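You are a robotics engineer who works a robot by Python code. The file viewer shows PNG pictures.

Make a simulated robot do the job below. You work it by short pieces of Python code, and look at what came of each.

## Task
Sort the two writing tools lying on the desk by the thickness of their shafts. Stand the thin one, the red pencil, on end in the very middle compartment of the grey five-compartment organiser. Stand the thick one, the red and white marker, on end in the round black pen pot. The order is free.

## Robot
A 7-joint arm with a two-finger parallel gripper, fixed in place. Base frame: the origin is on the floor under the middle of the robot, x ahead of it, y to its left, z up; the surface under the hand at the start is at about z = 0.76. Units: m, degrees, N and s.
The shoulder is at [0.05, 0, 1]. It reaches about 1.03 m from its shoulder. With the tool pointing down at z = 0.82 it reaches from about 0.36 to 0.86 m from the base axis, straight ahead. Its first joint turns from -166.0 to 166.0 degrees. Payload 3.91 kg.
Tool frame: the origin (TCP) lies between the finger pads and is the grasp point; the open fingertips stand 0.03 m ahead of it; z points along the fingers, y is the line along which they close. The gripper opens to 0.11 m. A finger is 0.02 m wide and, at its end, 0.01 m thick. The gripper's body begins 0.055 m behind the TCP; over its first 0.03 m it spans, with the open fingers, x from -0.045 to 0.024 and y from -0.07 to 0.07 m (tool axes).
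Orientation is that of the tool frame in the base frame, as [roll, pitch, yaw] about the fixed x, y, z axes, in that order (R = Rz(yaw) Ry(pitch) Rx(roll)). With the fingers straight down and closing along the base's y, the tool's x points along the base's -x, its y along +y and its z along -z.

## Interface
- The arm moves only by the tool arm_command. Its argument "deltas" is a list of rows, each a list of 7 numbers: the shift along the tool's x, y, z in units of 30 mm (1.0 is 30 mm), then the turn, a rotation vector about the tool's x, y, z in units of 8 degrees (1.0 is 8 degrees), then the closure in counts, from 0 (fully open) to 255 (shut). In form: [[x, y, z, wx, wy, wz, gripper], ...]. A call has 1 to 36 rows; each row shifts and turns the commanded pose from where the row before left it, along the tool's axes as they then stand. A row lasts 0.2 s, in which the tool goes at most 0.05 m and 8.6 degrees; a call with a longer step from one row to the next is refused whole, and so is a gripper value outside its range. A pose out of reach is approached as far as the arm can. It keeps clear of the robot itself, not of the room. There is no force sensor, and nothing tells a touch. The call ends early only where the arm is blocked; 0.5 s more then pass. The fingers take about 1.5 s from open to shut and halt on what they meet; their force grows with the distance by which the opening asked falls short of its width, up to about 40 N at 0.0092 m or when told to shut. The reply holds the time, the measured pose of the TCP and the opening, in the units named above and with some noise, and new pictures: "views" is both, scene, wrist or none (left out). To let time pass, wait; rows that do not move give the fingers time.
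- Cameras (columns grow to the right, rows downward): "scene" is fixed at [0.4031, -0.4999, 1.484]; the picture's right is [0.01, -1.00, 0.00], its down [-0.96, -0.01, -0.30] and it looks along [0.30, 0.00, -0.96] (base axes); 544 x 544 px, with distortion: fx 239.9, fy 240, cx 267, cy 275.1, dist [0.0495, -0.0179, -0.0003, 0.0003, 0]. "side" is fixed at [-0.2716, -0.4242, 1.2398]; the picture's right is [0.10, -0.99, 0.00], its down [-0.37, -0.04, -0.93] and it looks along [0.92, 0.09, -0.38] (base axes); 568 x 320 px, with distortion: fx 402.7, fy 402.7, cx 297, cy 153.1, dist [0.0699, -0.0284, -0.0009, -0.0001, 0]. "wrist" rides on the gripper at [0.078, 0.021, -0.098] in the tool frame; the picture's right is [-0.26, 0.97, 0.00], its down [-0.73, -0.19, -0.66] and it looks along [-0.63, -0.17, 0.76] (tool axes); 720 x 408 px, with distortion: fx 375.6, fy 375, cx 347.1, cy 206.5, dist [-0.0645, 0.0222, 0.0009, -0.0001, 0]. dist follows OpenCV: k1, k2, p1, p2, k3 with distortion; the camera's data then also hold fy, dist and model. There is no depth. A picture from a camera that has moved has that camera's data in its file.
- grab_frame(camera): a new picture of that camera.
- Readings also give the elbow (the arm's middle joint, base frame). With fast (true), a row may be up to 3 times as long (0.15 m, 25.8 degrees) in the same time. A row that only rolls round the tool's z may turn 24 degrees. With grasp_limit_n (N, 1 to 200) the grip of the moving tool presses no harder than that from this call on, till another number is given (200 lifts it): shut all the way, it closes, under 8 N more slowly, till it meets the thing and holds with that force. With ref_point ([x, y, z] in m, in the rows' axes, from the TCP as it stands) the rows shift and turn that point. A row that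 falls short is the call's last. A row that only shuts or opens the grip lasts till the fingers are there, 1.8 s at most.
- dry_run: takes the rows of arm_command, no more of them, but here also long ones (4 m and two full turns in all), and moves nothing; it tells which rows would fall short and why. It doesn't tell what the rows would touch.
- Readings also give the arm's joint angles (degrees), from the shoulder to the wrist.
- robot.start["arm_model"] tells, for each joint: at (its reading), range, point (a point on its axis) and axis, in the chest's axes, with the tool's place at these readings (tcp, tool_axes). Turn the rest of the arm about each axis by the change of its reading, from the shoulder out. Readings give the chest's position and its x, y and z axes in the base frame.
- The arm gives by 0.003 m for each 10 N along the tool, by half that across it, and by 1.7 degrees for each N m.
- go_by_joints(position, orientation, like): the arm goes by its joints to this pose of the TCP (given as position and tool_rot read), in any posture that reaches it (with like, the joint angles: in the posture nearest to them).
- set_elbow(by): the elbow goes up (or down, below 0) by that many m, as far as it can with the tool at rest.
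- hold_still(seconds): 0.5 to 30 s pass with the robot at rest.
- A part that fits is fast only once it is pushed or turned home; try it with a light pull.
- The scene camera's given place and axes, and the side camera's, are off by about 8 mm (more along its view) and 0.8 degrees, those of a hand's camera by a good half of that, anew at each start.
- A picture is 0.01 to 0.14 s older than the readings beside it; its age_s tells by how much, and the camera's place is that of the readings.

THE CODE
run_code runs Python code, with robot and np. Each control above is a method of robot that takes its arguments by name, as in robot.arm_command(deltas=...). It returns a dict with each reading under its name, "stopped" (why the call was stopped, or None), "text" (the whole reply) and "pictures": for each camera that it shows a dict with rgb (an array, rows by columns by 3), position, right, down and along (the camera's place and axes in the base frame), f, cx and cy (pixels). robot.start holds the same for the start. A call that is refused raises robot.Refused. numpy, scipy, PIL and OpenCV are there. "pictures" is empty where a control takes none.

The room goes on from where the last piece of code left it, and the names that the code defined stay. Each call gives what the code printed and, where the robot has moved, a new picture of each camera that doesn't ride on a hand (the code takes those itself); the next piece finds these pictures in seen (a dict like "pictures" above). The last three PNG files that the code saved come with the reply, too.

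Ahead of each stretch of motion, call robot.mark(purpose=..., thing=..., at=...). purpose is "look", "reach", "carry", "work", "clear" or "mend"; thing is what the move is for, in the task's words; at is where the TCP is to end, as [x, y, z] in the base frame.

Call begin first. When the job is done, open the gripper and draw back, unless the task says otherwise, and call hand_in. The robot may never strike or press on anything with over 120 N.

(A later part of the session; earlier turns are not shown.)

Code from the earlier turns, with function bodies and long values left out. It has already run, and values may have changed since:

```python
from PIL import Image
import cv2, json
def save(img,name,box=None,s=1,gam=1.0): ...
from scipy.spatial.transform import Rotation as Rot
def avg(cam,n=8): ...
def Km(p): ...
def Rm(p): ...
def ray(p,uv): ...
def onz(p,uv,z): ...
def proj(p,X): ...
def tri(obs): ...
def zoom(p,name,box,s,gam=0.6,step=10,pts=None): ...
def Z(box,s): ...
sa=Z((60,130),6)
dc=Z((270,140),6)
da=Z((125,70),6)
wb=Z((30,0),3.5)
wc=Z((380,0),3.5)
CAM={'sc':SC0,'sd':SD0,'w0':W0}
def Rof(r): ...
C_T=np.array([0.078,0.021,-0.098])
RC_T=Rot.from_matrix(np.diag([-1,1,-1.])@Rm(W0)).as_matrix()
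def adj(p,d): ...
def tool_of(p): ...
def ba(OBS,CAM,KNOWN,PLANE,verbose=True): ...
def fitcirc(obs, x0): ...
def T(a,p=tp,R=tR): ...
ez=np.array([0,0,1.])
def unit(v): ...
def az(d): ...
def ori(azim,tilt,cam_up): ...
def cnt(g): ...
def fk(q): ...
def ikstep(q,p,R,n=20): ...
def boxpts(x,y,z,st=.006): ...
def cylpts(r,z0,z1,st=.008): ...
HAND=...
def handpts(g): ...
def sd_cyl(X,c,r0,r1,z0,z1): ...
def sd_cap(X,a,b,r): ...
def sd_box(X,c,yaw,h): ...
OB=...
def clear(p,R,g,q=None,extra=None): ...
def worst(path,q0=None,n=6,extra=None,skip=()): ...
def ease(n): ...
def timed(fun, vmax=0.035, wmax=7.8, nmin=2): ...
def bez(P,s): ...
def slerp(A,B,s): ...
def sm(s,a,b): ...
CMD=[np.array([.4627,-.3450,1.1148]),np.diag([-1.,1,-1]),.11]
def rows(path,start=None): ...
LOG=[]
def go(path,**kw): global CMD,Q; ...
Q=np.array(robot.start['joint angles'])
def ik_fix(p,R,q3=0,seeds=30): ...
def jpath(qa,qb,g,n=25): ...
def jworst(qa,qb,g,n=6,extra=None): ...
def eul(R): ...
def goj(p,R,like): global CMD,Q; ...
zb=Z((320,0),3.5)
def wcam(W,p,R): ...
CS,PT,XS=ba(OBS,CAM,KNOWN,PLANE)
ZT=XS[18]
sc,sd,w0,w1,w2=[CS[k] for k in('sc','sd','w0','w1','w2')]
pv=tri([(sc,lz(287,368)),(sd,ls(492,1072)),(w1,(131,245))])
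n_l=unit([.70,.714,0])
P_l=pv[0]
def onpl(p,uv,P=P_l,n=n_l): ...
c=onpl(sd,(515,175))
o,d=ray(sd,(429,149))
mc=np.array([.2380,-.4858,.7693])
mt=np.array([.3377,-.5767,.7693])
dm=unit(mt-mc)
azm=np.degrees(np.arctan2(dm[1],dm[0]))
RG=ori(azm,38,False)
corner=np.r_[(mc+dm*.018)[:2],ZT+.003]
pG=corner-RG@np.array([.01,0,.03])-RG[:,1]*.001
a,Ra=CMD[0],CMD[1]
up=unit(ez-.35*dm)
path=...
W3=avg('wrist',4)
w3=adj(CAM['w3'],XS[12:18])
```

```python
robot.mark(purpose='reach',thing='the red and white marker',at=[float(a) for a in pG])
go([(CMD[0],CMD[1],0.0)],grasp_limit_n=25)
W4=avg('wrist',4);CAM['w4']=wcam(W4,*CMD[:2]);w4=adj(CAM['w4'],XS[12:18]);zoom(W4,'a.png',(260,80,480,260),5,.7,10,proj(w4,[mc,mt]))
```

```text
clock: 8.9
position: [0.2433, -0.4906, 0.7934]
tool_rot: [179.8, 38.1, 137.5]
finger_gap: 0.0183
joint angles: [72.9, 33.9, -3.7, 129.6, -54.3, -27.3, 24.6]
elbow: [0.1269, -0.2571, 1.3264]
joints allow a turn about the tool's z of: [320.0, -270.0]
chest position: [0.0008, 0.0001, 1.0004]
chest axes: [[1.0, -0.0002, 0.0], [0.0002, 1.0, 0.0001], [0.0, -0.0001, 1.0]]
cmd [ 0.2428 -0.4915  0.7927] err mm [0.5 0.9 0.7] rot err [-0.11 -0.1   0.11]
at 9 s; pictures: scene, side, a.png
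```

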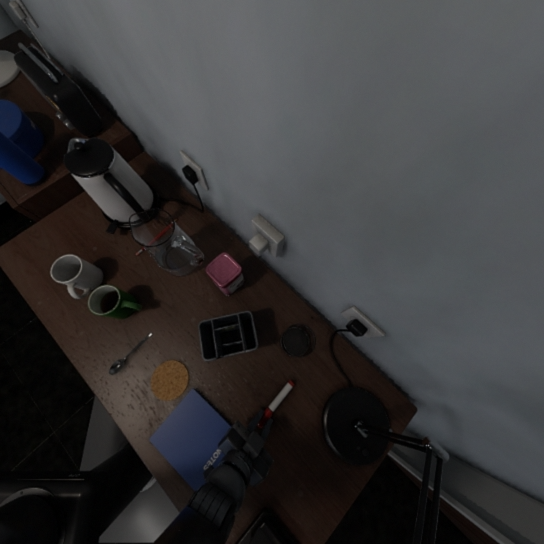

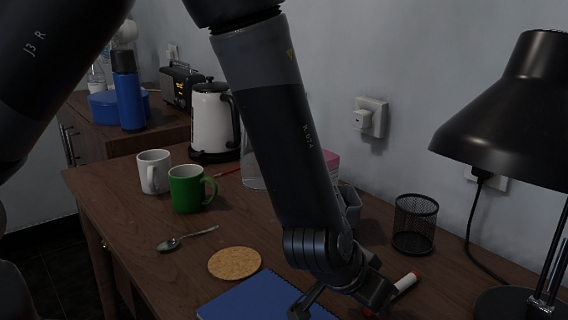

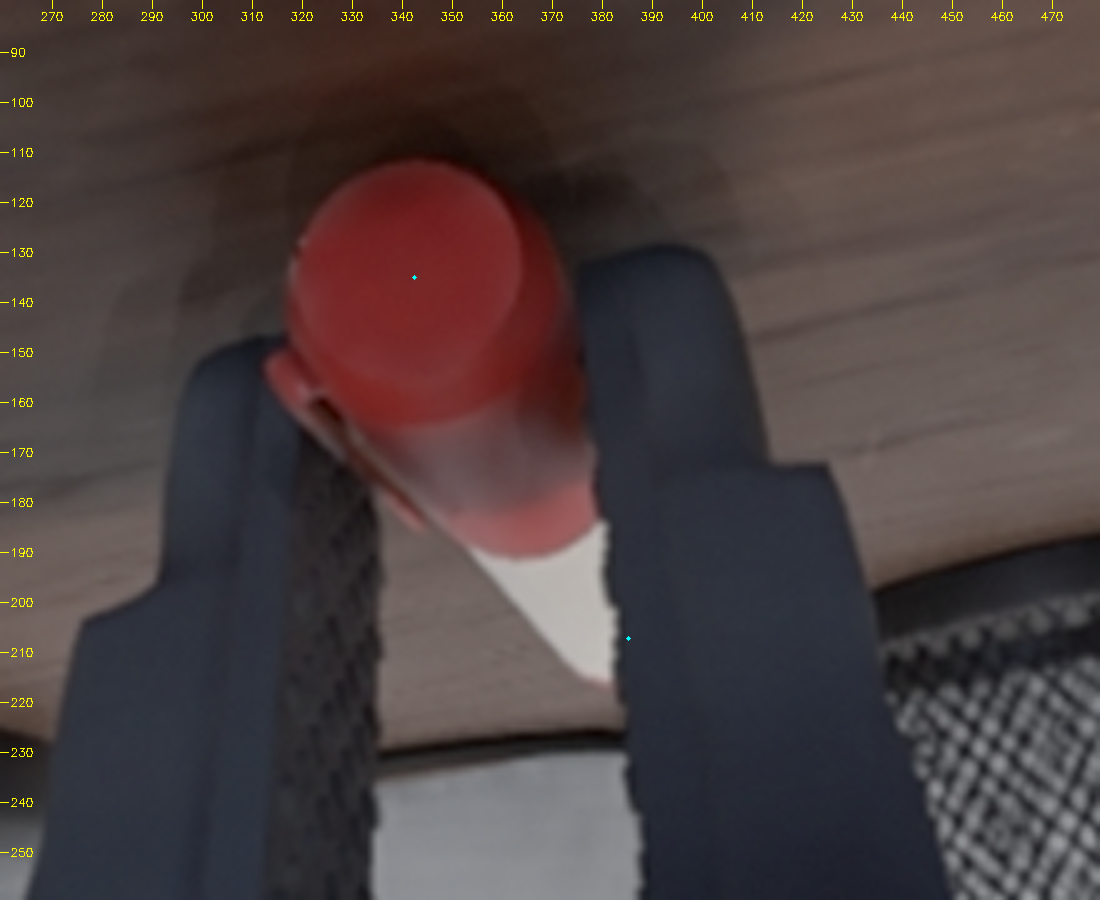

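```python
OB.pop('marker')
mcT=RG.T@(mc-pG);mtT=RG.T@(mt-pG);mcT[1]=mtT[1]=0;print(mcT,mtT)
held=(np.linspace(mcT,mtT,12),.0095)
print('pot',fitcirc([(sd,dc(*a)) for a in [(755,370),(1010,402),(900,450),(860,327)]]+[(w0,wb(*a)) for a in [(63,160),(160,62),(300,130),(372,260),(270,352),(120,280)]]+[(w1,zb(*a)) for a in [(128,912),(428,857),(280,900)]],[.44,-.587,.855,.04]))
pot=np.array([.4403,-.5868])
RP=ori(-80,52,True);print(RP@unit(mtT-mcT))
pA=np.r_[pot,.878]-RP@mtT;print(pA)
a,Ra=CMD[0],CMD[1]
path=timed(lambda s:(bez([a,a+ez*.12+dm*.02,pA+[-.06,.06,.0],pA+ez*.01,pA],s),slerp(Ra,RP,sm(s,.08,.97)),0.),vmax=.025)
print(len(path));worst(path[2:],Q,8,held)
q=Q
for p,R,g in path[::3]:
    q=ikstep(q,p,R);print(p.round(3),(p+R@mtT).round(3),q.round(0))
print(robot.dry_run(deltas=rows(path))['text'])
```

```text
[0.02027154 0.         0.01391013] [-0.08604539  0.          0.09697402]
pot (array([ 0.4417, -0.5877,  0.8554,  0.0392]), array([0.7, 0.6, 0.7, 0.1, 0.2, 0.2, 1.2, 0.2, 0.4, 0.4, 0.6, 0.4, 0.2]))
[ 3.42495071e-17 -1.64553615e-16 -1.00000000e+00]
[ 0.43622939 -0.5637144   1.00550786]
25
[(('held', 'pot'), 0.004, 3), (('j6', 'lamp'), 0.018, 1), (('fore', 'lamp'), 0.035, 1), (('held', 'desk'), 0.047, 0), (('fing', 'desk'), 0.05, 0), (('held', 'org'), 0.055, 13), (('wrist', 'lamp'), 0.057, 2), (('held', 'note'), 0.061, 0)]
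q end [  11.   34.  -49.  106. -209.   -5.   64.]
[ 0.244 -0.492  0.801] [ 0.338 -0.578  0.777] [ 73.  33.  -3. 130. -55. -26.  26.]
[ 0.265 -0.499  0.862] [ 0.361 -0.582  0.837] [ 77.  25.   4. 128. -71. -17.  40.]
[ 0.301 -0.506  0.917] [ 0.408 -0.568  0.878] [  69.   20.    2.  122. -122.  -11.   79.]
[ 0.33  -0.514  0.949] [ 0.439 -0.552  0.889] [  46.   20.  -18.  117. -151.  -14.   92.]
[ 0.356 -0.522  0.971] [ 0.454 -0.542  0.888] [  32.   21.  -29.  113. -170.  -16.   93.]
[ 0.38  -0.531  0.987] [ 0.458 -0.539  0.884] [  24.   24.  -36.  110. -184.  -16.   89.]
[ 0.402 -0.541  0.999] [ 0.453 -0.547  0.88 ] [  18.   27.  -41.  108. -196.  -14.   82.]
[ 0.422 -0.553  1.007] [ 0.444 -0.567  0.88 ] [  14.   30.  -45.  107. -208.  -10.   74.]
[ 0.436 -0.564  1.006] [ 0.44  -0.587  0.878] [  12.   33.  -48.  106. -215.   -6.   69.]
every row is in reach
at 9 s; pictures: scene, side
```

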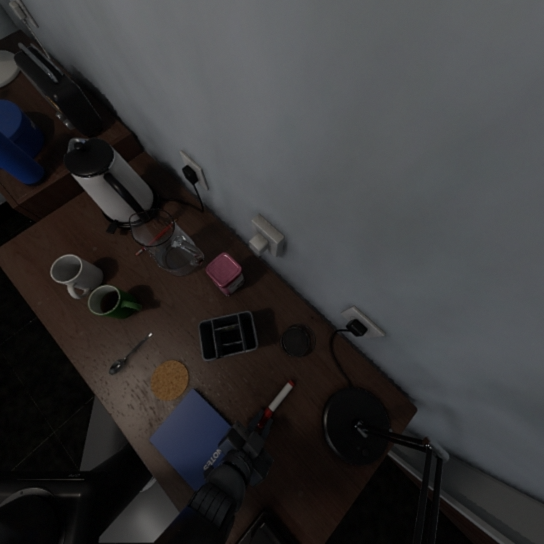

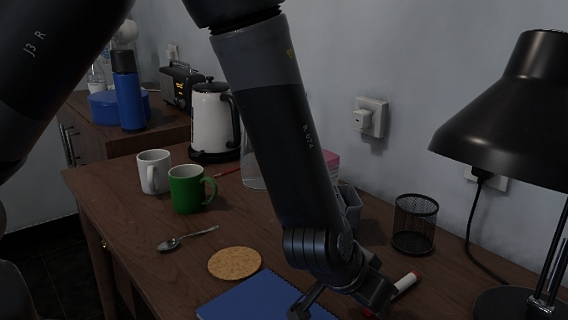

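```python
pot=np.array([.4408,-.5871])
def oriR(a,t,roll): return ori(a,t,False)@Rot.from_euler('z',roll,degrees=True).as_matrix()
def show(path,q,pt=None,k=3):
    for i,(p,R,g) in enumerate(path):
        q=ikstep(q,p,R)
        if i%k==0 or i==len(path)-1:print(i,p.round(3),(p+R@pt).round(3) if pt is not None else '',q.round(0))
AZ=-88
RP=ori(AZ,52,True);pA=np.r_[pot,.880]-RP@mtT
print(ik_fix(pA,RP))
def f(s):
    p=bez([a,a+ez*.10+[.03,.02,0],[.36,-.49,.96],pA+[-.03,.04,.015],pA],s)
    return p,oriR(azm+(AZ-azm)*sm(s,.1,.9),38+14*sm(s,.0,.4)+14*np.sin(np.pi*np.clip((s-.03)/.97,0,1))**1.5,180*sm(s,.15,1)),0.
path=timed(f,vmax=.025,wmax=8.3)
print(len(path));worst(path[2:],Q,8,held);show(path,Q,mtT,2)
print(robot.dry_run(deltas=rows(path))['text'])
```

```text
[array([ 46.,  27.,   0., 103., 101., -32., 106.]), array([ 46.,  27.,   0., 103., -79.,  32., -74.])]
31
[(('held', 'pot'), 0.012, 28), (('held', 'desk'), 0.044, 0), (('j6', 'lamp'), 0.047, 0), (('fing', 'desk'), 0.049, 0), (('held', 'note'), 0.059, 0), (('cam', 'note'), 0.062, 0), (('fore', 'lamp'), 0.066, 0), (('cam', 'org'), 0.077, 8)]
q end [ 62.  28.  20. 103.  94. -40. 108.]
0 [ 0.245 -0.49   0.8  ] [ 0.339 -0.576  0.777] [ 73.  33.  -4. 130. -54. -27.  25.]
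2 [ 0.261 -0.485  0.837] [ 0.356 -0.572  0.825] [ 72.  28.  -3. 132. -52. -29.  24.]
4 [ 0.285 -0.484  0.877] [ 0.37  -0.582  0.888] [ 68.  25.  -4. 135. -37. -38.  21.]
6 [ 0.303 -0.486  0.901] [ 0.364 -0.598  0.923] [ 67.  24.  -2. 137. -24. -42.  27.]
8 [ 0.317 -0.489  0.918] [ 0.352 -0.612  0.941] [ 65.  23.   1. 137. -13. -44.  35.]
10 [ 0.33  -0.492  0.932] [ 0.338 -0.621  0.948] [ 64.  22.   4. 136.  -2. -43.  43.]
12 [ 0.342 -0.496  0.945] [ 0.326 -0.625  0.946] [ 64.  21.   6. 135.   8. -42.  52.]
14 [ 0.353 -0.5    0.956] [ 0.317 -0.624  0.94 ] [ 63.  21.   9. 133.  19. -41.  60.]
16 [ 0.363 -0.505  0.966] [ 0.312 -0.618  0.931] [ 62.  21.  11. 130.  29. -40.  68.]
18 [ 0.373 -0.509  0.975] [ 0.314 -0.61   0.919] [ 61.  21.  12. 128.  40. -40.  75.]
20 [ 0.383 -0.515  0.983] [ 0.322 -0.6    0.908] [ 61.  21.  14. 125.  50. -39.  82.]
22 [ 0.393 -0.521  0.991] [ 0.337 -0.591  0.898] [ 61.  22.  16. 121.  60. -40.  89.]
24 [ 0.403 -0.528  0.998] [ 0.358 -0.582  0.89 ] [ 61.  23.  17. 117.  69. -40.  96.]
26 [ 0.414 -0.536  1.005] [ 0.385 -0.577  0.885] [ 61.  24.  18. 113.  79. -40. 102.]
28 [ 0.427 -0.549  1.009] [ 0.419 -0.578  0.883] [ 62.  25.  20. 108.  88. -40. 108.]
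30 [ 0.44  -0.564  1.008] [ 0.441 -0.587  0.88 ] [ 62.  28.  20. 103.  94. -40. 108.]
every row is in reach
at 9 s; pictures: scene, side
```

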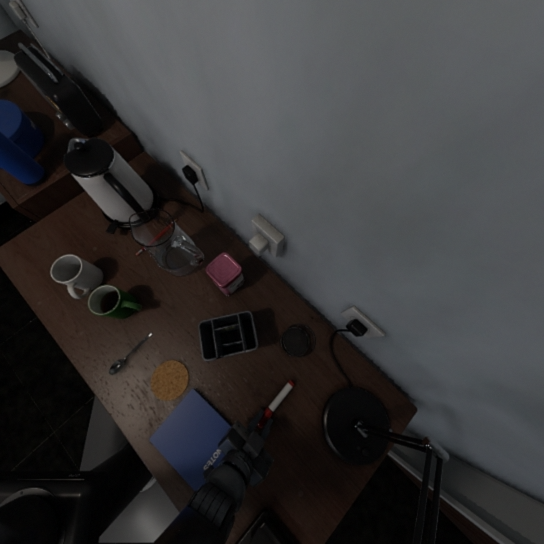

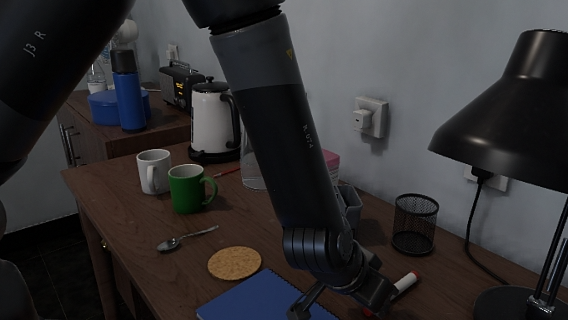

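```python
pPlace=np.r_[pot,ZT+.004]-RP@mtT
robot.mark(purpose='carry',thing='the red and white marker',at=[float(a) for a in pPlace])
go(path)
W5=avg('wrist',4);CAM['w5']=wcam(W5,*CMD[:2]);w5=adj(CAM['w5'],XS[12:18])
SC5=avg('scene');SD5=avg('side')
th=np.linspace(0,2*np.pi,24);ring=lambda c,r,z:np.c_[c[0]+r*np.cos(th),c[1]+r*np.sin(th),np.full(24,z)]
M=[CMD[0]+CMD[1]@mcT,CMD[0]+CMD[1]@mtT]
zoom(W5,'a.png',(200,80,560,360),3.5,.6,20,proj(w5,np.r_[M,ring(pot,.0395,.856)]))
zoom(SD5,'b.png',(340,80,480,270),5,.6,10,proj(sd,M))
zoom(SC5,'c.png',(240,290,340,380),9,.5,10,proj(sc,M))
```

```text
clock: 15.4
position: [0.4407, -0.5645, 1.0068]
tool_rot: [179.9, -52.1, -87.8]
finger_gap: 0.0183
joint angles: [61.4, 27.8, 19.3, 103.0, 93.9, -39.5, 107.6]
elbow: [0.1716, -0.1956, 1.3556]
joints allow a turn about the tool's z of: [60.0, -280.0]
chest position: [0.0009, 0.0001, 1.0004]
chest axes: [[1.0, -0.0002, -0.0001], [0.0002, 1.0, 0.0], [0.0001, 0.0, 1.0]]
cmd [ 0.44   -0.5637  1.0075] err mm [ 0.7 -0.8 -0.7] rot err [ 0.06  0.1  -0.12]
at 15 s; pictures: scene, side, a.png, b.png, c.png
```

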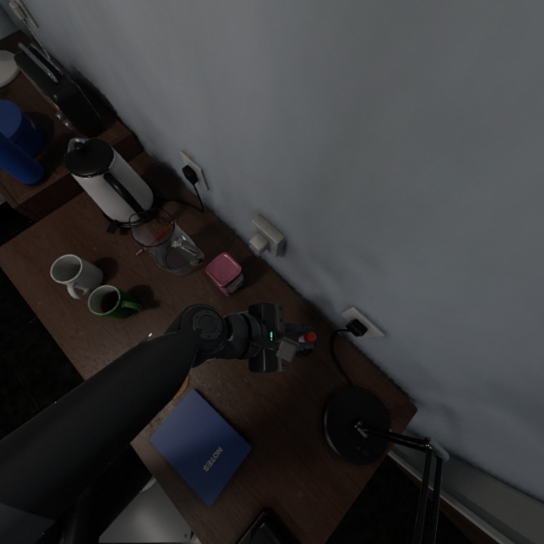

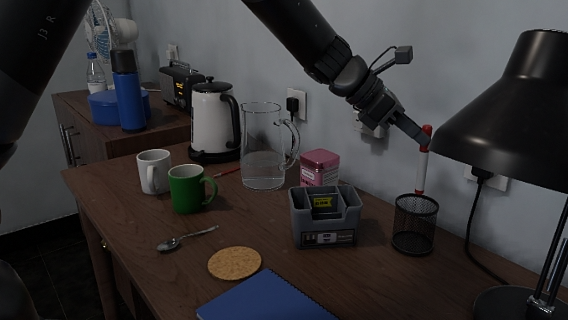

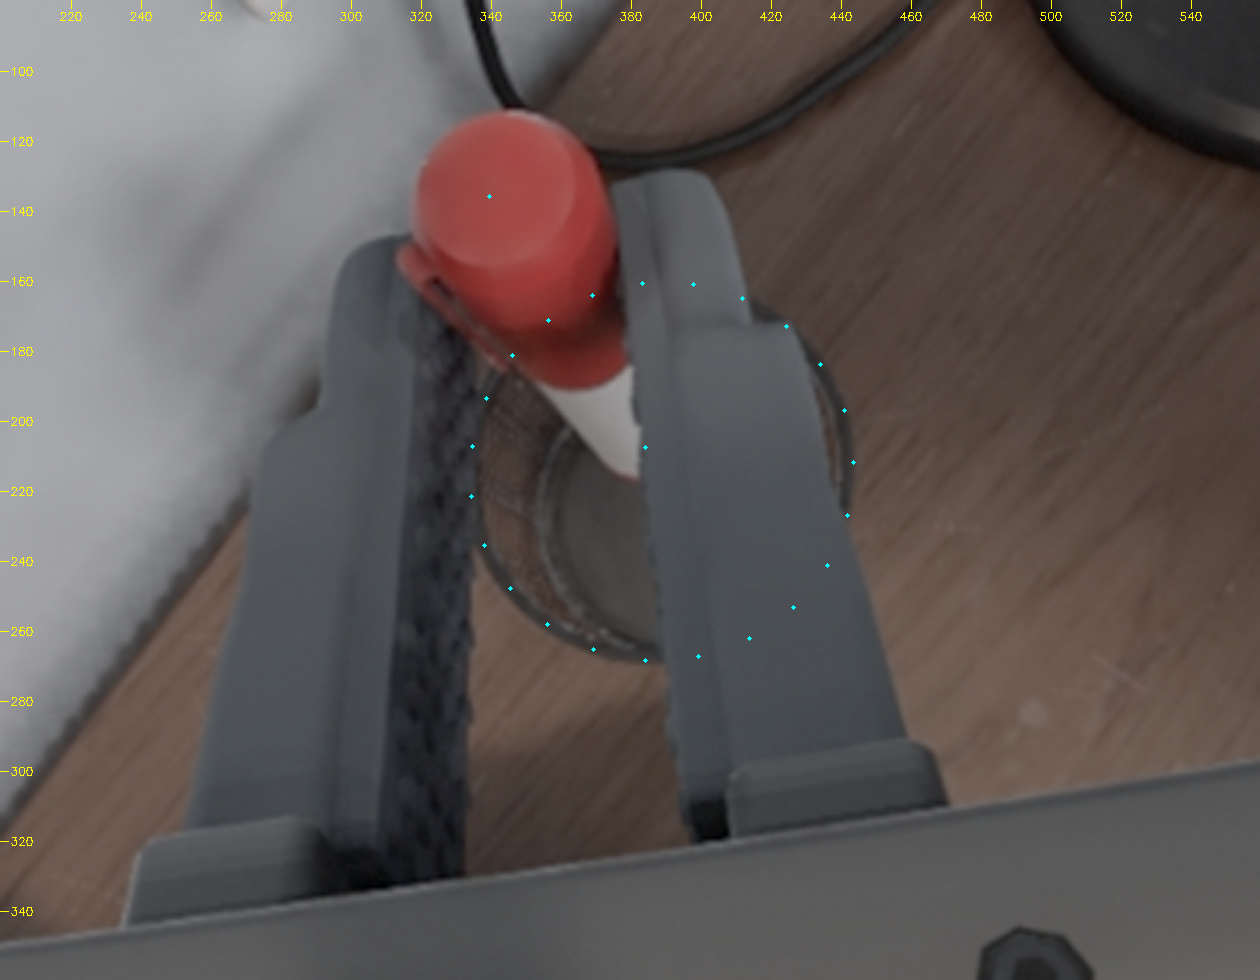

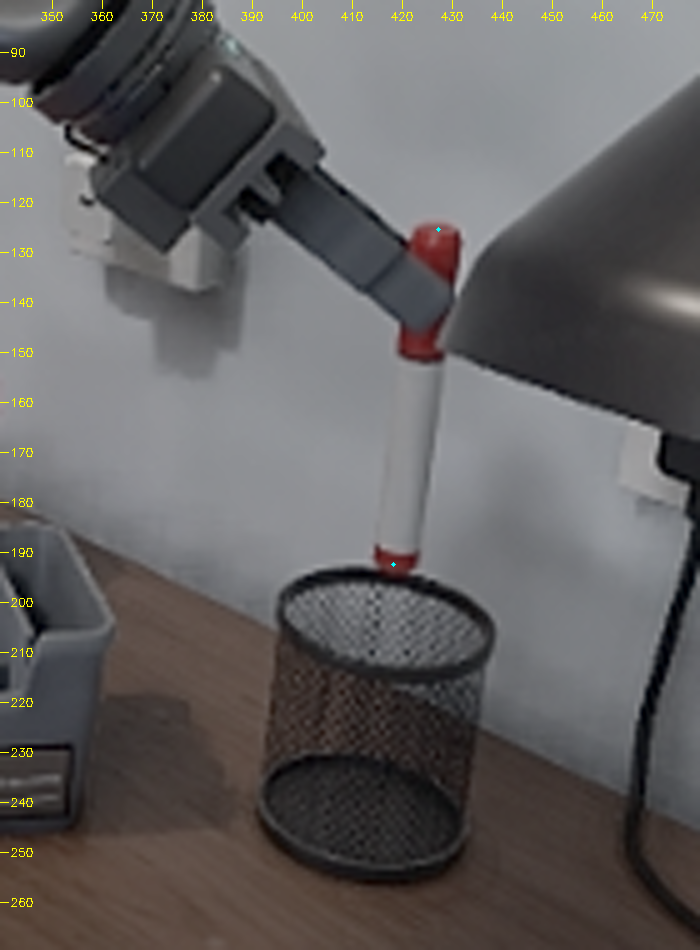

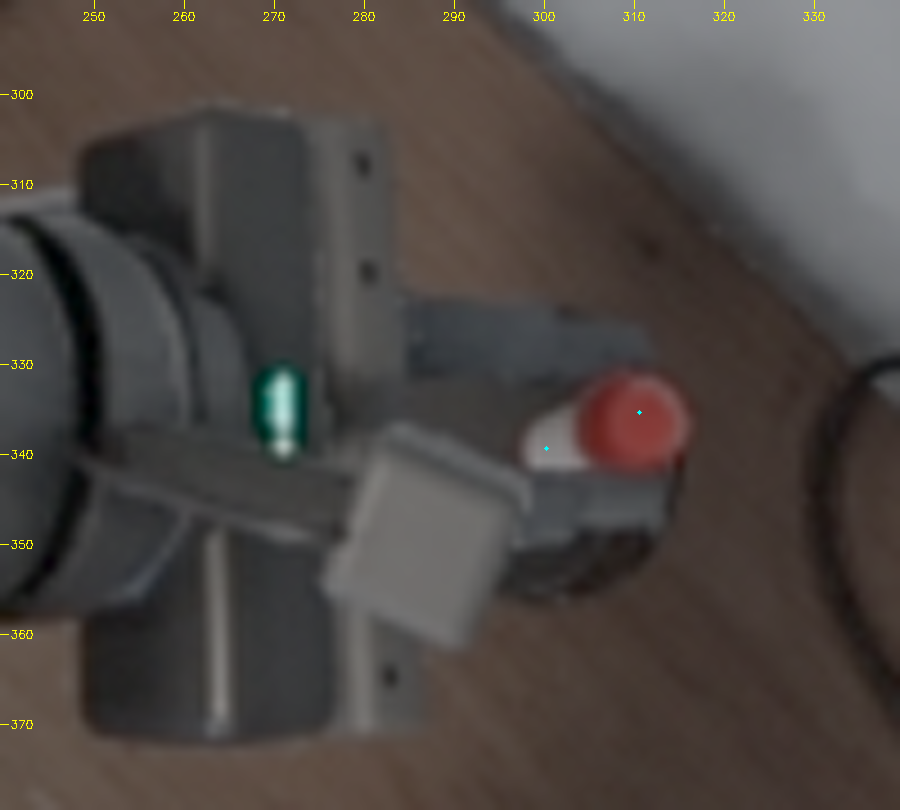

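```python
a=CMD[0]
path=timed(lambda s:(a+(pPlace-a)*s,RP,0.),vmax=.022)
path=path[:-1]+[(pPlace+ez*.003,RP,0.),(pPlace,RP,0.)]
print([round(p[2],4) for p,_,_ in path]);worst(path,Q,5)
go(path)
W6=avg('wrist',4);CAM['w6']=wcam(W6,*CMD[:2]);w6=adj(CAM['w6'],XS[12:18]);SD6=avg('side')
M=[CMD[0]+CMD[1]@mcT,CMD[0]+CMD[1]@mtT]
zoom(W6,'a.png',(200,80,560,360),3.5,.6,20,proj(w6,np.r_[M,ring(pot,.0395,.856)]))
zoom(SD6,'b.png',(360,150,460,270),8,.45,10,proj(sd,M))
```

```text
[np.float64(1.0011), np.float64(0.9882), np.float64(0.9688), np.float64(0.9495), np.float64(0.9301), np.float64(0.9108), np.float64(0.8979), np.float64(0.8945), np.float64(0.8915)]
[(('fing', 'pot'), 0.007, 8), (('conn', 'org'), 0.038, 8), (('body', 'org'), 0.053, 8), (('body', 'pot'), 0.063, 8), (('wrist', 'org'), 0.064, 8)]
q end [ 59.  38.  16. 106.  76. -40. 128.]
clock: 17.5
position: [0.4406, -0.5633, 0.8919]
tool_rot: [179.8, -52.0, -87.7]
finger_gap: 0.0183
joint angles: [58.9, 37.9, 16.2, 106.1, 76.1, -40.2, 128.1]
elbow: [0.2097, -0.2377, 1.3077]
joints allow a turn about the tool's z of: [50.0, -300.0]
chest position: [0.0009, 0.0002, 1.0004]
chest axes: [[1.0, -0.0002, -0.0001], [0.0002, 1.0, 0.0], [0.0001, 0.0, 1.0]]
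cmd [ 0.44   -0.5637  0.8915] err mm [0.6 0.4 0.4] rot err [ 0.04  0.   -0.18]
at 17 s; pictures: scene, side, a.png, b.png
```

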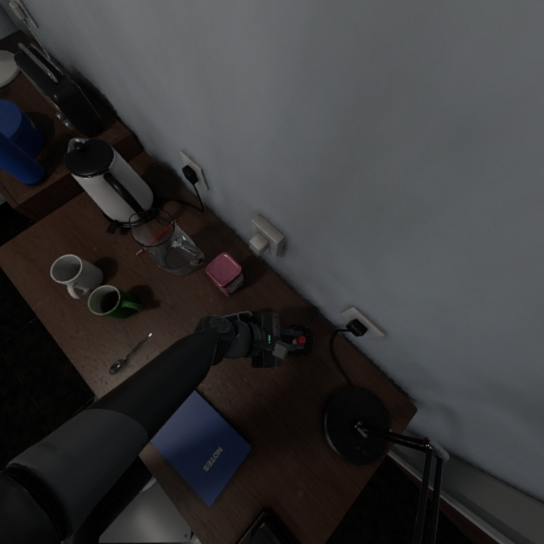

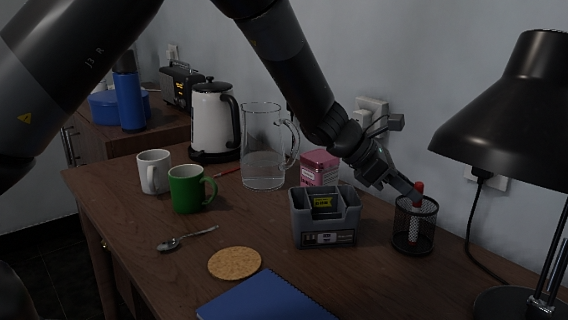

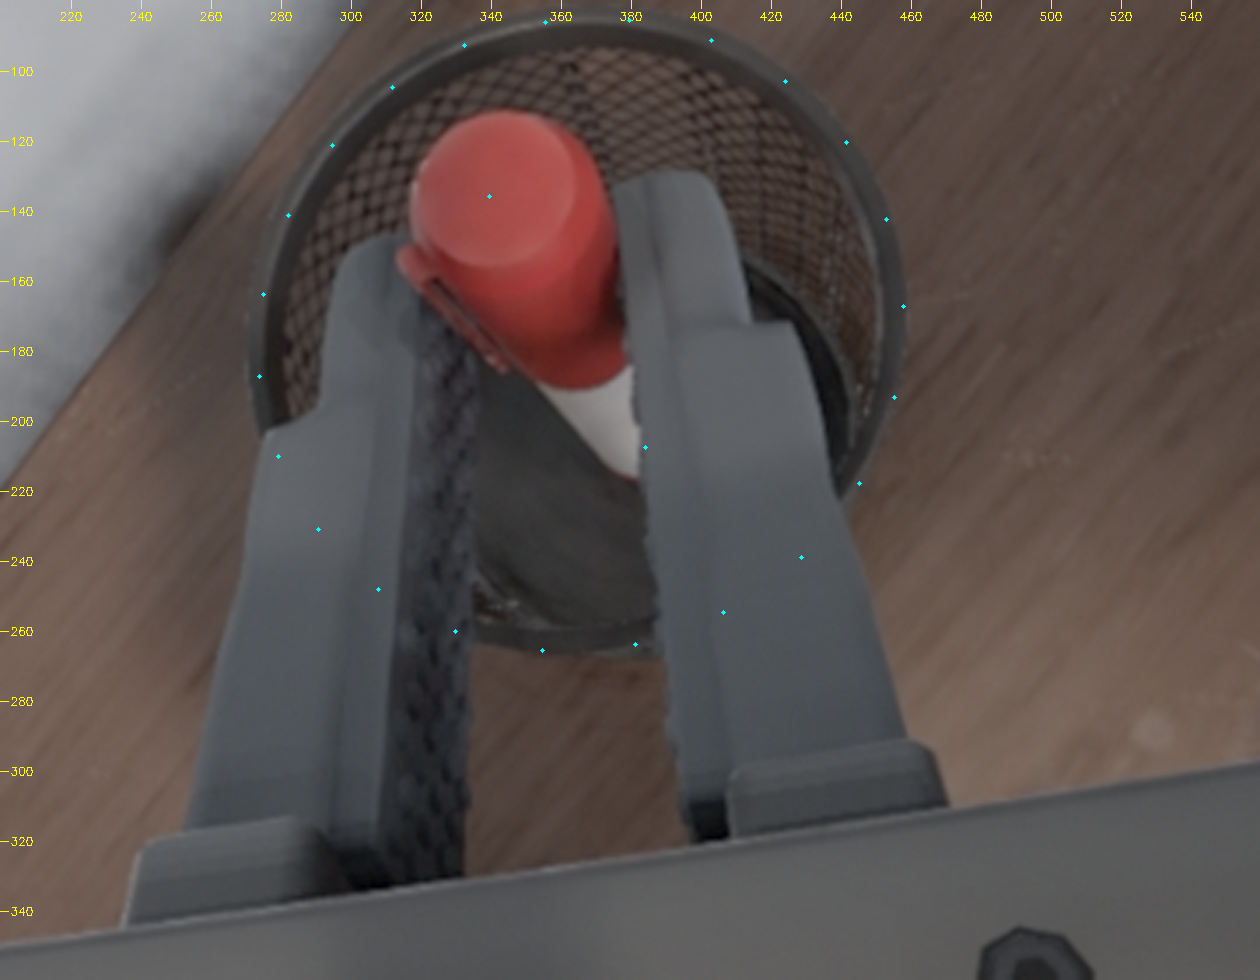

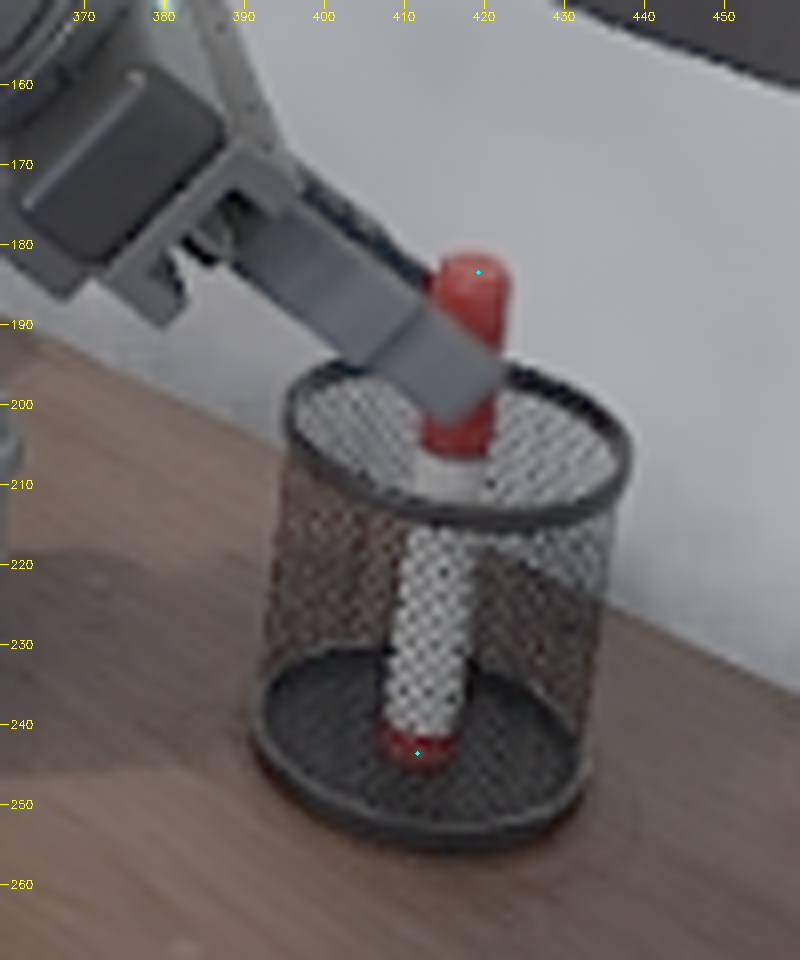

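```python
def wire(p,name,box,s,boxes,gam=.5):
    zoom(p,name,box,s,gam,10);a=np.array(Image.open(name))
    for C in boxes:
        uv=((proj(p,C)-box[:2]+.5)*s).astype(int)
        for i in range(8):
            for b in(1,2,4):
                if not i&b:cv2.line(a,tuple(map(int,uv[i])),tuple(map(int,uv[i|b])),(0,255,255),1)
    Image.fromarray(a).save(name)
def corners(x,y,z):return np.array([[a,b,c] for a in x for b in y for c in z])
p5,R5=LOG[-2][0][:2]
CB=C_T+corners((-.016,.016),(-.016,.016),(-.036,.002))@RC_T.T
BX=[p5+b@R5.T for b in[CB,corners((-.025,.025),(-.057,.057),(-.107,-.055)),corners((-.045,-.024),(-.025,.025),(-.10,-.062))]]
wire(dict(sd,rgb=SD5['rgb']),'a.png',(280,20,440,150),7,BX)
wire(dict(sc,rgb=SC5['rgb']),'b.png',(170,285,330,385),7,BX)
zoom(SC5,'c.png',(30,130,230,330),5.5,.55,10)
```

```text
at 17 s; pictures: a.png, b.png, c.png
```

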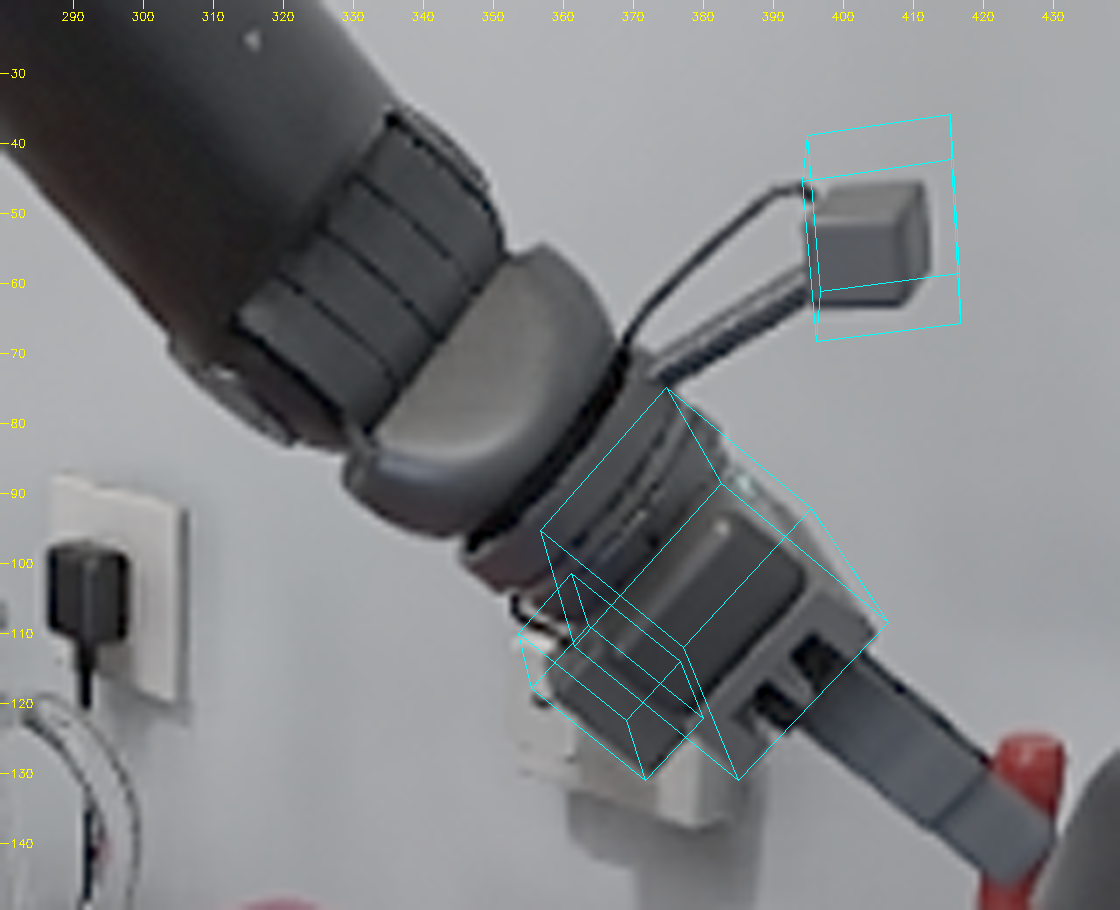

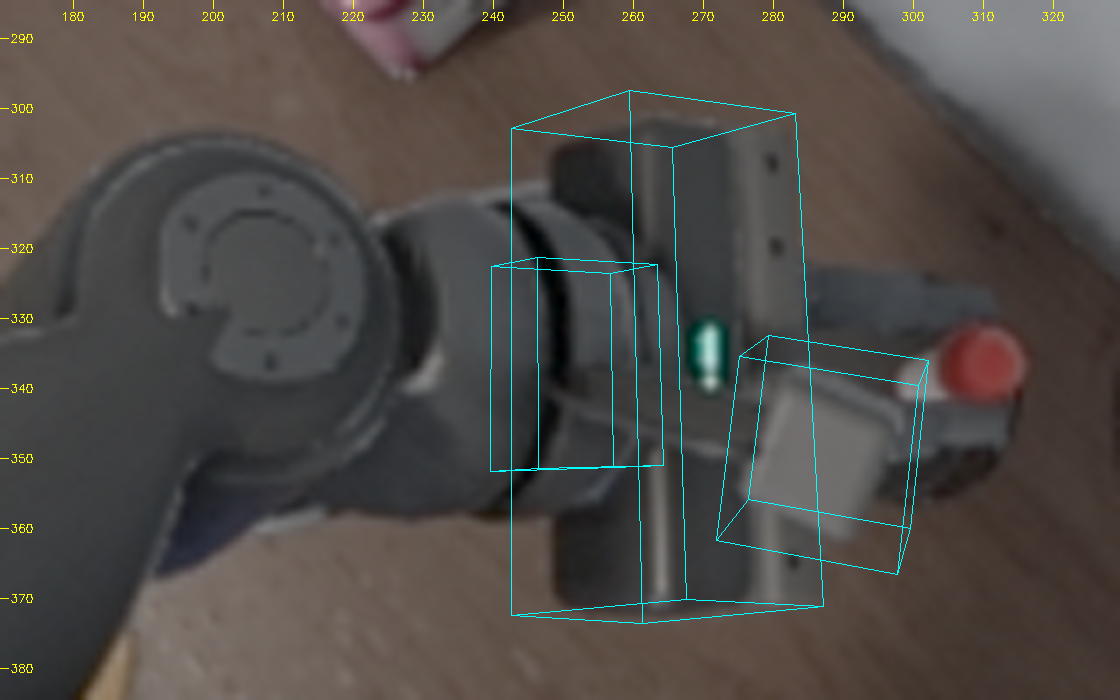

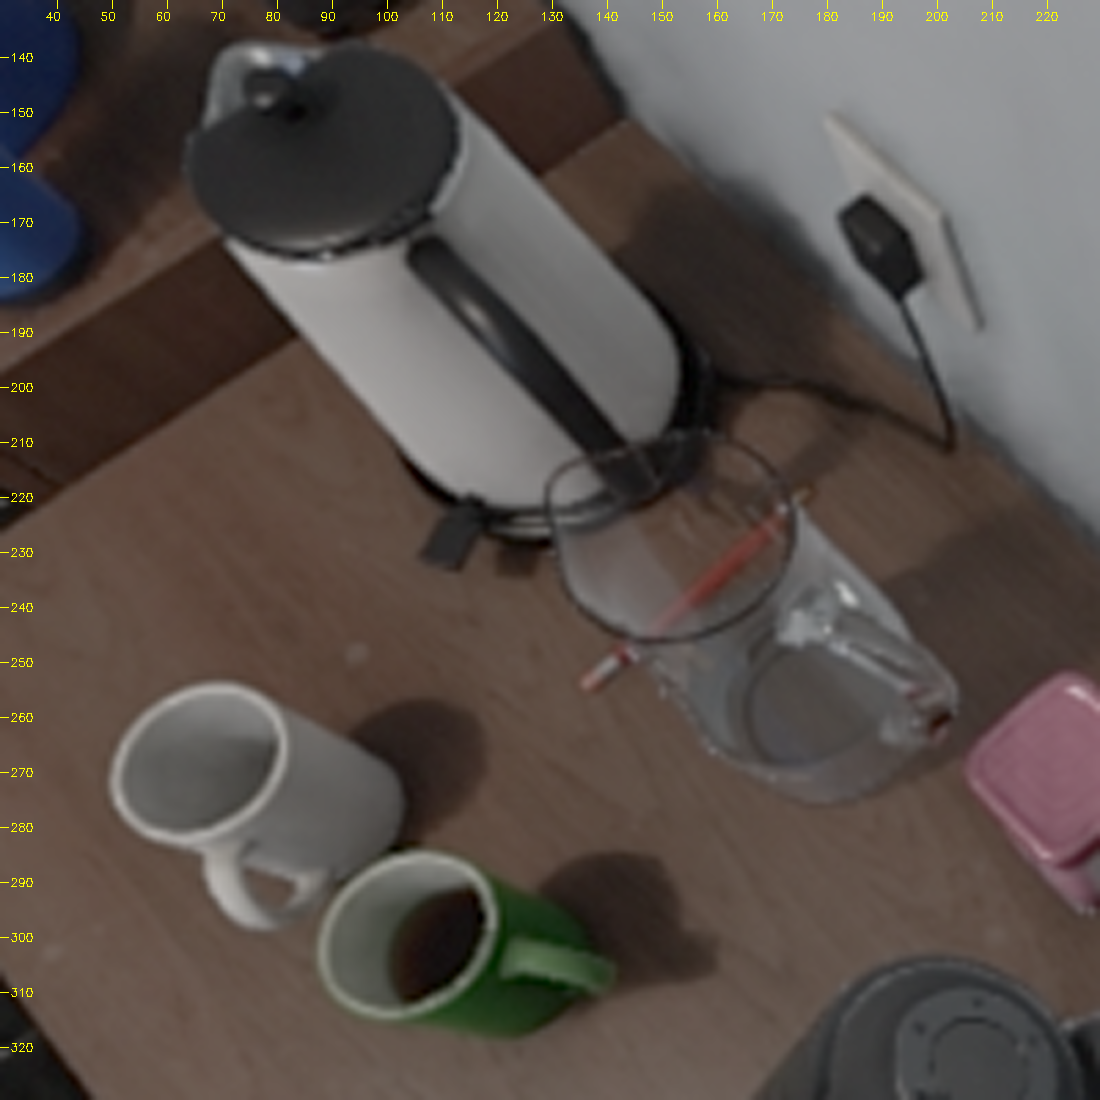

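```python
HAND['cam']=np.r_[C_T+XS[12:15]@RC_T.T+boxpts((-.0145,.0145),(-.0145,.0145),(-.028,-.004))@RC_T.T,np.linspace([.04,.011,-.12],[.09,.024,-.125],8),C_T+np.array([0,0,.0])[None]]
HAND['wrist']=cylpts(.045,-.26,-.107)
s5=Z((30,130),5.5)
print('jug rim',fitcirc([(sc,sa(*a)) for a in [(688,575),(640,660),(540,699),(450,660),(600,472),(660,510)]]+[(sd,da(*a)) for a in [(935,225),(860,253),(770,255),(850,195)]]+[(w0,wc(*a)) for a in [(301,930),(440,1017),(380,830),(520,786),(600,972)]],[.69,-.24,.96,.05]))
print('jug base',fitcirc([(sc,sa(*a)) for a in [(720,877),(640,858),(800,850)]]+[(sd,da(*a)) for a in [(830,728),(730,705),(930,705)]]+[(w0,wc(*a)) for a in [(330,388),(240,405),(170,470)]],[.69,-.24,.765,.055]))
print('spout',tri([(sc,sa(418,525)),(sd,da(695,210))]))
print('k handle',tri([(sc,sa(285,275)),(sd,da(590,162))]),tri([(sc,sa(510,520)),(sd,da(668,440))]))
print('white rim',fitcirc([(sd,da(*a)) for a in [(68,525),(273,497),(170,545),(170,475)]]+[(sc,s5(*a)) for a in [(113,775),(220,686),(285,745),(175,841)]],[.62,.0,.855,.04]))
print('green rim',fitcirc([(sd,da(*a)) for a in [(261,620),(474,592),(370,645),(370,565)]]+[(sc,s5(*a)) for a in [(322,950),(425,855),(494,915),(385,1016)]],[.55,-.1,.855,.04]))
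pe=PT['eraser'].copy();ptip=onz(sc,sa(703,537),ZT+.0037);print(pe,ptip,onz(sd,da(688,593),ZT+.0037),onz(w0,wc(385,750),ZT+.0037))
ptip=np.array([.8325,-.2068,ZT+.0037]);dp=unit([*(ptip-pe)[:2],0]);azp=np.degrees(np.arctan2(dp[1],dp[0]));print(azp)
OB['jug']=lambda X:np.minimum(sd_cyl(X,(.695,-.237),.062,.051,.76,.97),sd_cap(X,(.703,-.213,.94),(.714,-.188,.96),.011))
OB['mk']=lambda X:sd_cyl(X,pot,.012,.012,.76,.90)
for th_ in(15,20,24):
  for c_ in(.02,.028):
    R=ori(azp,th_,True);c=np.r_[(pe+dp*c_)[:2],ZT+.001];p=c-R@np.array([-.01,0,.03])
    qs=[q for q in ik_fix(p,R,20) if q[5]<0];print(th_,c_);worst([(p,R,.03)],qs[0],7)
```

```text
jug rim (array([ 0.6919, -0.2365,  0.9682,  0.0495]), array([0.8, 0.3, 0.4, 0.6, 0.3, 0.2, 0.3, 0.6, 0.4, 0.2, 0.2, 1.1, 0.3,
       0.3, 1. ]))
jug base (array([ 0.6959, -0.2377,  0.7646,  0.0607]), array([0.4, 1.1, 0.3, 0.5, 0.3, 0. , 1. , 0.8, 0. ]))
spout (array([ 0.71711501, -0.17903272,  0.96603215]), [0.0007, 0.0007])
k handle (array([ 0.84453603, -0.09653596,  0.953066  ]), [0.0001, 0.0001]) (array([ 0.80494853, -0.13719134,  0.82700968]), [0.0004, 0.0004])
white rim (array([0.6274, 0.0271, 0.8546, 0.0396]), array([0.2, 0.2, 0.1, 0.2, 0.3, 0.1, 0.3, 0.1]))
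green rim (array([ 0.5427, -0.0881,  0.8549,  0.0385]), array([0.4, 0.1, 0.3, 0.1, 0.3, 0.1, 0.1, 0.2]))
[ 0.7059629  -0.09470382  0.76336635] [ 0.8350461  -0.20724954  0.7636448 ] [ 0.76606883 -0.15355324  0.7636448 ] [ 0.82917441 -0.20614987  0.7636448 ]
-41.536962994014736
15 0.02
[(('fing', 'desk'), 0.001, 0), (('body', 'jug'), 0.021, 0), (('cam', 'jug'), 0.022, 0), (('j6', 'jug'), 0.027, 0), (('cam', 'khandle'), 0.034, 0), (('fing', 'jug'), 0.039, 0), (('fore', 'jug'), 0.041, 0)]
q end [ 20.  49.  20.  90. 139. -37.  65.]
15 0.028
[(('fing', 'desk'), 0.001, 0), (('body', 'jug'), 0.016, 0), (('j6', 'jug'), 0.021, 0), (('cam', 'jug'), 0.023, 0), (('cam', 'khandle'), 0.033, 0), (('fore', 'jug'), 0.035, 0), (('fing', 'jug'), 0.035, 0)]
q end [ 21.  50.  20.  88. 140. -37.  64.]
20 0.02
[(('fing', 'desk'), 0.001, 0), (('cam', 'jug'), 0.022, 0), (('body', 'jug'), 0.027, 0), (('fing', 'jug'), 0.039, 0), (('cam', 'khandle'), 0.039, 0), (('conn', 'white'), 0.042, 0), (('j6', 'jug'), 0.044, 0)]
q end [ 20.  48.  20.  93. 129. -34.  75.]
20 0.028
[(('fing', 'desk'), 0.001, 0), (('body', 'jug'), 0.021, 0), (('cam', 'jug'), 0.021, 0), (('fing', 'jug'), 0.036, 0), (('cam', 'khandle'), 0.036, 0), (('j6', 'jug'), 0.037, 0), (('body', 'kswitch'), 0.042, 0)]
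q end [ 20.  49.  20.  92. 130. -34.  74.]
24 0.02
[(('fing', 'desk'), 0.001, 0), (('cam', 'jug'), 0.023, 0), (('body', 'jug'), 0.032, 0), (('conn', 'white'), 0.034, 0), (('wrist', 'white'), 0.036, 0), (('fing', 'jug'), 0.039, 0), (('body', 'kswitch'), 0.044, 0)]
q end [ 19.  47.  20.  96. 119. -32.  85.]
24 0.028
[(('fing', 'desk'), 0.001, 0), (('cam', 'jug'), 0.022, 0), (('body', 'jug'), 0.026, 0), (('fing', 'jug'), 0.036, 0), (('cam', 'khandle'), 0.041, 0), (('body', 'kswitch'), 0.041, 0), (('conn', 'white'), 0.042, 0)]
q end [ 19.  48.  20.  94. 120. -32.  83.]
at 17 s; pictures: none, as the robot has not moved
```

```python
OB['white']=lambda X:sd_cyl(X,(.627,.027),.042,.042,.76,.858)
OB['khandle']=lambda X:np.minimum(sd_cap(X,(.805,-.137,.828),(.814,-.129,.93),.013),sd_cap(X,(.814,-.129,.93),(.845,-.097,.954),.013))
RQ=ori(azp,20,True);cq=np.r_[(pe+dp*.025)[:2],ZT+.001];pQ=cq-RQ@np.array([-.01,0,.03]);pQpre=pQ-RQ[:,2]*.085
a=CMD[0];G=.04
rel=[(a,RP,G)]
pR=a-RP[:,2]*.035+ez*.025
def f(s):
    p=bez([a,a-RP[:,2]*.09+ez*.07,[.50,-.36,1.0],[.56,-.10,1.05],pQpre-RQ[:,2]*.09,pQpre],s)
    return p,ori(AZ+(azp-AZ)*sm(s,.15,.9),52-32*sm(s,.15,.9),True),G
path=timed(f,vmax=.04,wmax=8)
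print(len(path));worst(rel+path,Q,9);worst(path[1:],Q,3);show(path,Q,np.array([0,0,.03]),2)
q=worst(path,Q,1);worst(timed(lambda s:(pQpre+(pQ-pQpre)*s,RQ,G),vmax=.01),q,8)
print(robot.dry_run(deltas=rows(rel+path+[(pQ,RQ,G)]))['text'])
```

```text
19
[(('fing', 'pot'), 0.007, 0), (('fing', 'mk'), 0.008, 1), (('cam', 'jug'), 0.029, 19), (('conn', 'org'), 0.038, 0), (('fing', 'jug'), 0.042, 12), (('body', 'jug'), 0.05, 19), (('body', 'org'), 0.053, 0), (('body', 'mk'), 0.059, 0), (('fing', 'kswitch'), 0.063, 19)]
q end [ 33.  44.  41.  97. 120. -47.  80.]
[(('fing', 'mk'), 0.017, 0), (('cam', 'jug'), 0.029, 17), (('fing', 'pot'), 0.039, 0)]
q end [ 33.  44.  41.  97. 120. -47.  80.]
0 [ 0.44  -0.557  0.903] [ 0.441 -0.581  0.884] [ 59.  36.  17. 107.  77. -40. 127.]
2 [ 0.447 -0.513  0.949] [ 0.447 -0.536  0.93 ] [ 57.  29.  19. 111.  84. -42. 123.]
4 [ 0.465 -0.445  0.981] [ 0.467 -0.468  0.962] [ 54.  23.  23. 115.  92. -45. 120.]
6 [ 0.49  -0.373  0.997] [ 0.494 -0.395  0.977] [ 52.  19.  27. 118. 100. -45. 114.]
8 [ 0.519 -0.301  1.004] [ 0.525 -0.32   0.982] [ 50.  16.  33. 118. 109. -43. 106.]
10 [ 0.552 -0.231  1.003] [ 0.56  -0.247  0.978] [ 48.  17.  38. 117. 118. -43.  96.]
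12 [ 0.592 -0.165  0.991] [ 0.6   -0.177  0.965] [ 46.  21.  43. 113. 125. -44.  86.]
14 [ 0.639 -0.111  0.962] [ 0.647 -0.119  0.934] [ 42.  30.  46. 106. 126. -47.  79.]
16 [ 0.687 -0.087  0.908] [ 0.694 -0.094  0.879] [ 36.  40.  44.  99. 123. -48.  78.]
18 [ 0.702 -0.091  0.872] [ 0.71  -0.098  0.844] [ 33.  44.  41.  97. 120. -47.  80.]
[(('fing', 'mk'), 0.008, 0)]
q end [ 33.  44.  41.  97. 120. -47.  80.]
[(('fing', 'desk'), 0.001, 10), (('cam', 'jug'), 0.015, 5), (('body', 'jug'), 0.024, 10), (('fing', 'jug'), 0.032, 10), (('cam', 'khandle'), 0.039, 10), (('j6', 'jug'), 0.042, 10), (('body', 'kswitch'), 0.042, 10), (('fing', 'kswitch'), 0.045, 9)]
q end [ 31.  53.  36.  92. 114. -42.  83.]
every row is in reach
at 17 s; pictures: scene, side
```

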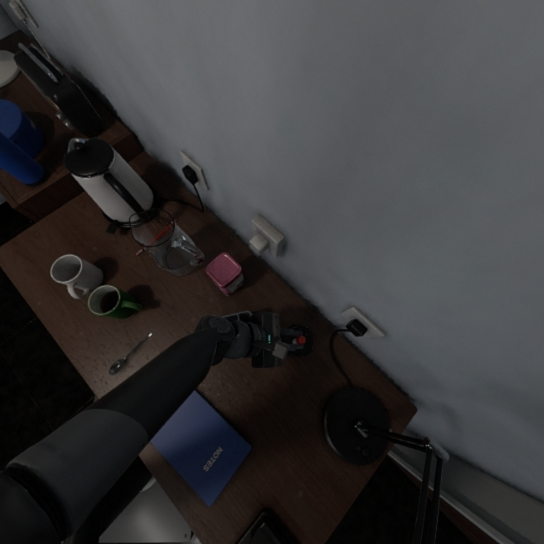

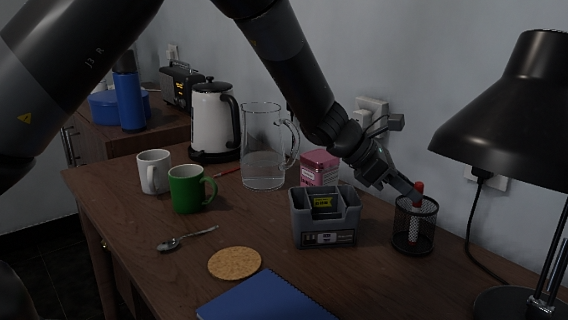

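```python
pR=a-RP[:,2]*.055+ez*.025
path=rel+timed(lambda s:(a+(pR-a)*s,RP,G),vmax=.025)
robot.mark(purpose='clear',thing='the red and white marker',at=[float(x) for x in pR])
go(path)
W7=avg('wrist',4);CAM['w7']=wcam(W7,*CMD[:2]);save(W7['rgb'],'a.png',None,1.6,.7);zoom(avg('side',4),'b.png',(360,150,460,270),7,.45,10)
```

```text
clock: 19.5
position: [0.4379, -0.5191, 0.95]
tool_rot: [179.8, -52.0, -87.7]
finger_gap: 0.0402
joint angles: [57.6, 29.0, 17.9, 111.1, 84.0, -41.1, 122.8]
elbow: [0.1883, -0.1938, 1.3499]
joints allow a turn about the tool's z of: [50.0, -290.0]
chest position: [0.0008, 0.0002, 1.0004]
chest axes: [[1.0, -0.0002, 0.0], [0.0002, 1.0, 0.0], [0.0, 0.0, 1.0]]
cmd [ 0.4385 -0.5204  0.9503] err mm [-0.6  1.3 -0.3] rot err [ 0.04  0.   -0.18]
at 20 s; pictures: scene, side, a.png, b.png
```

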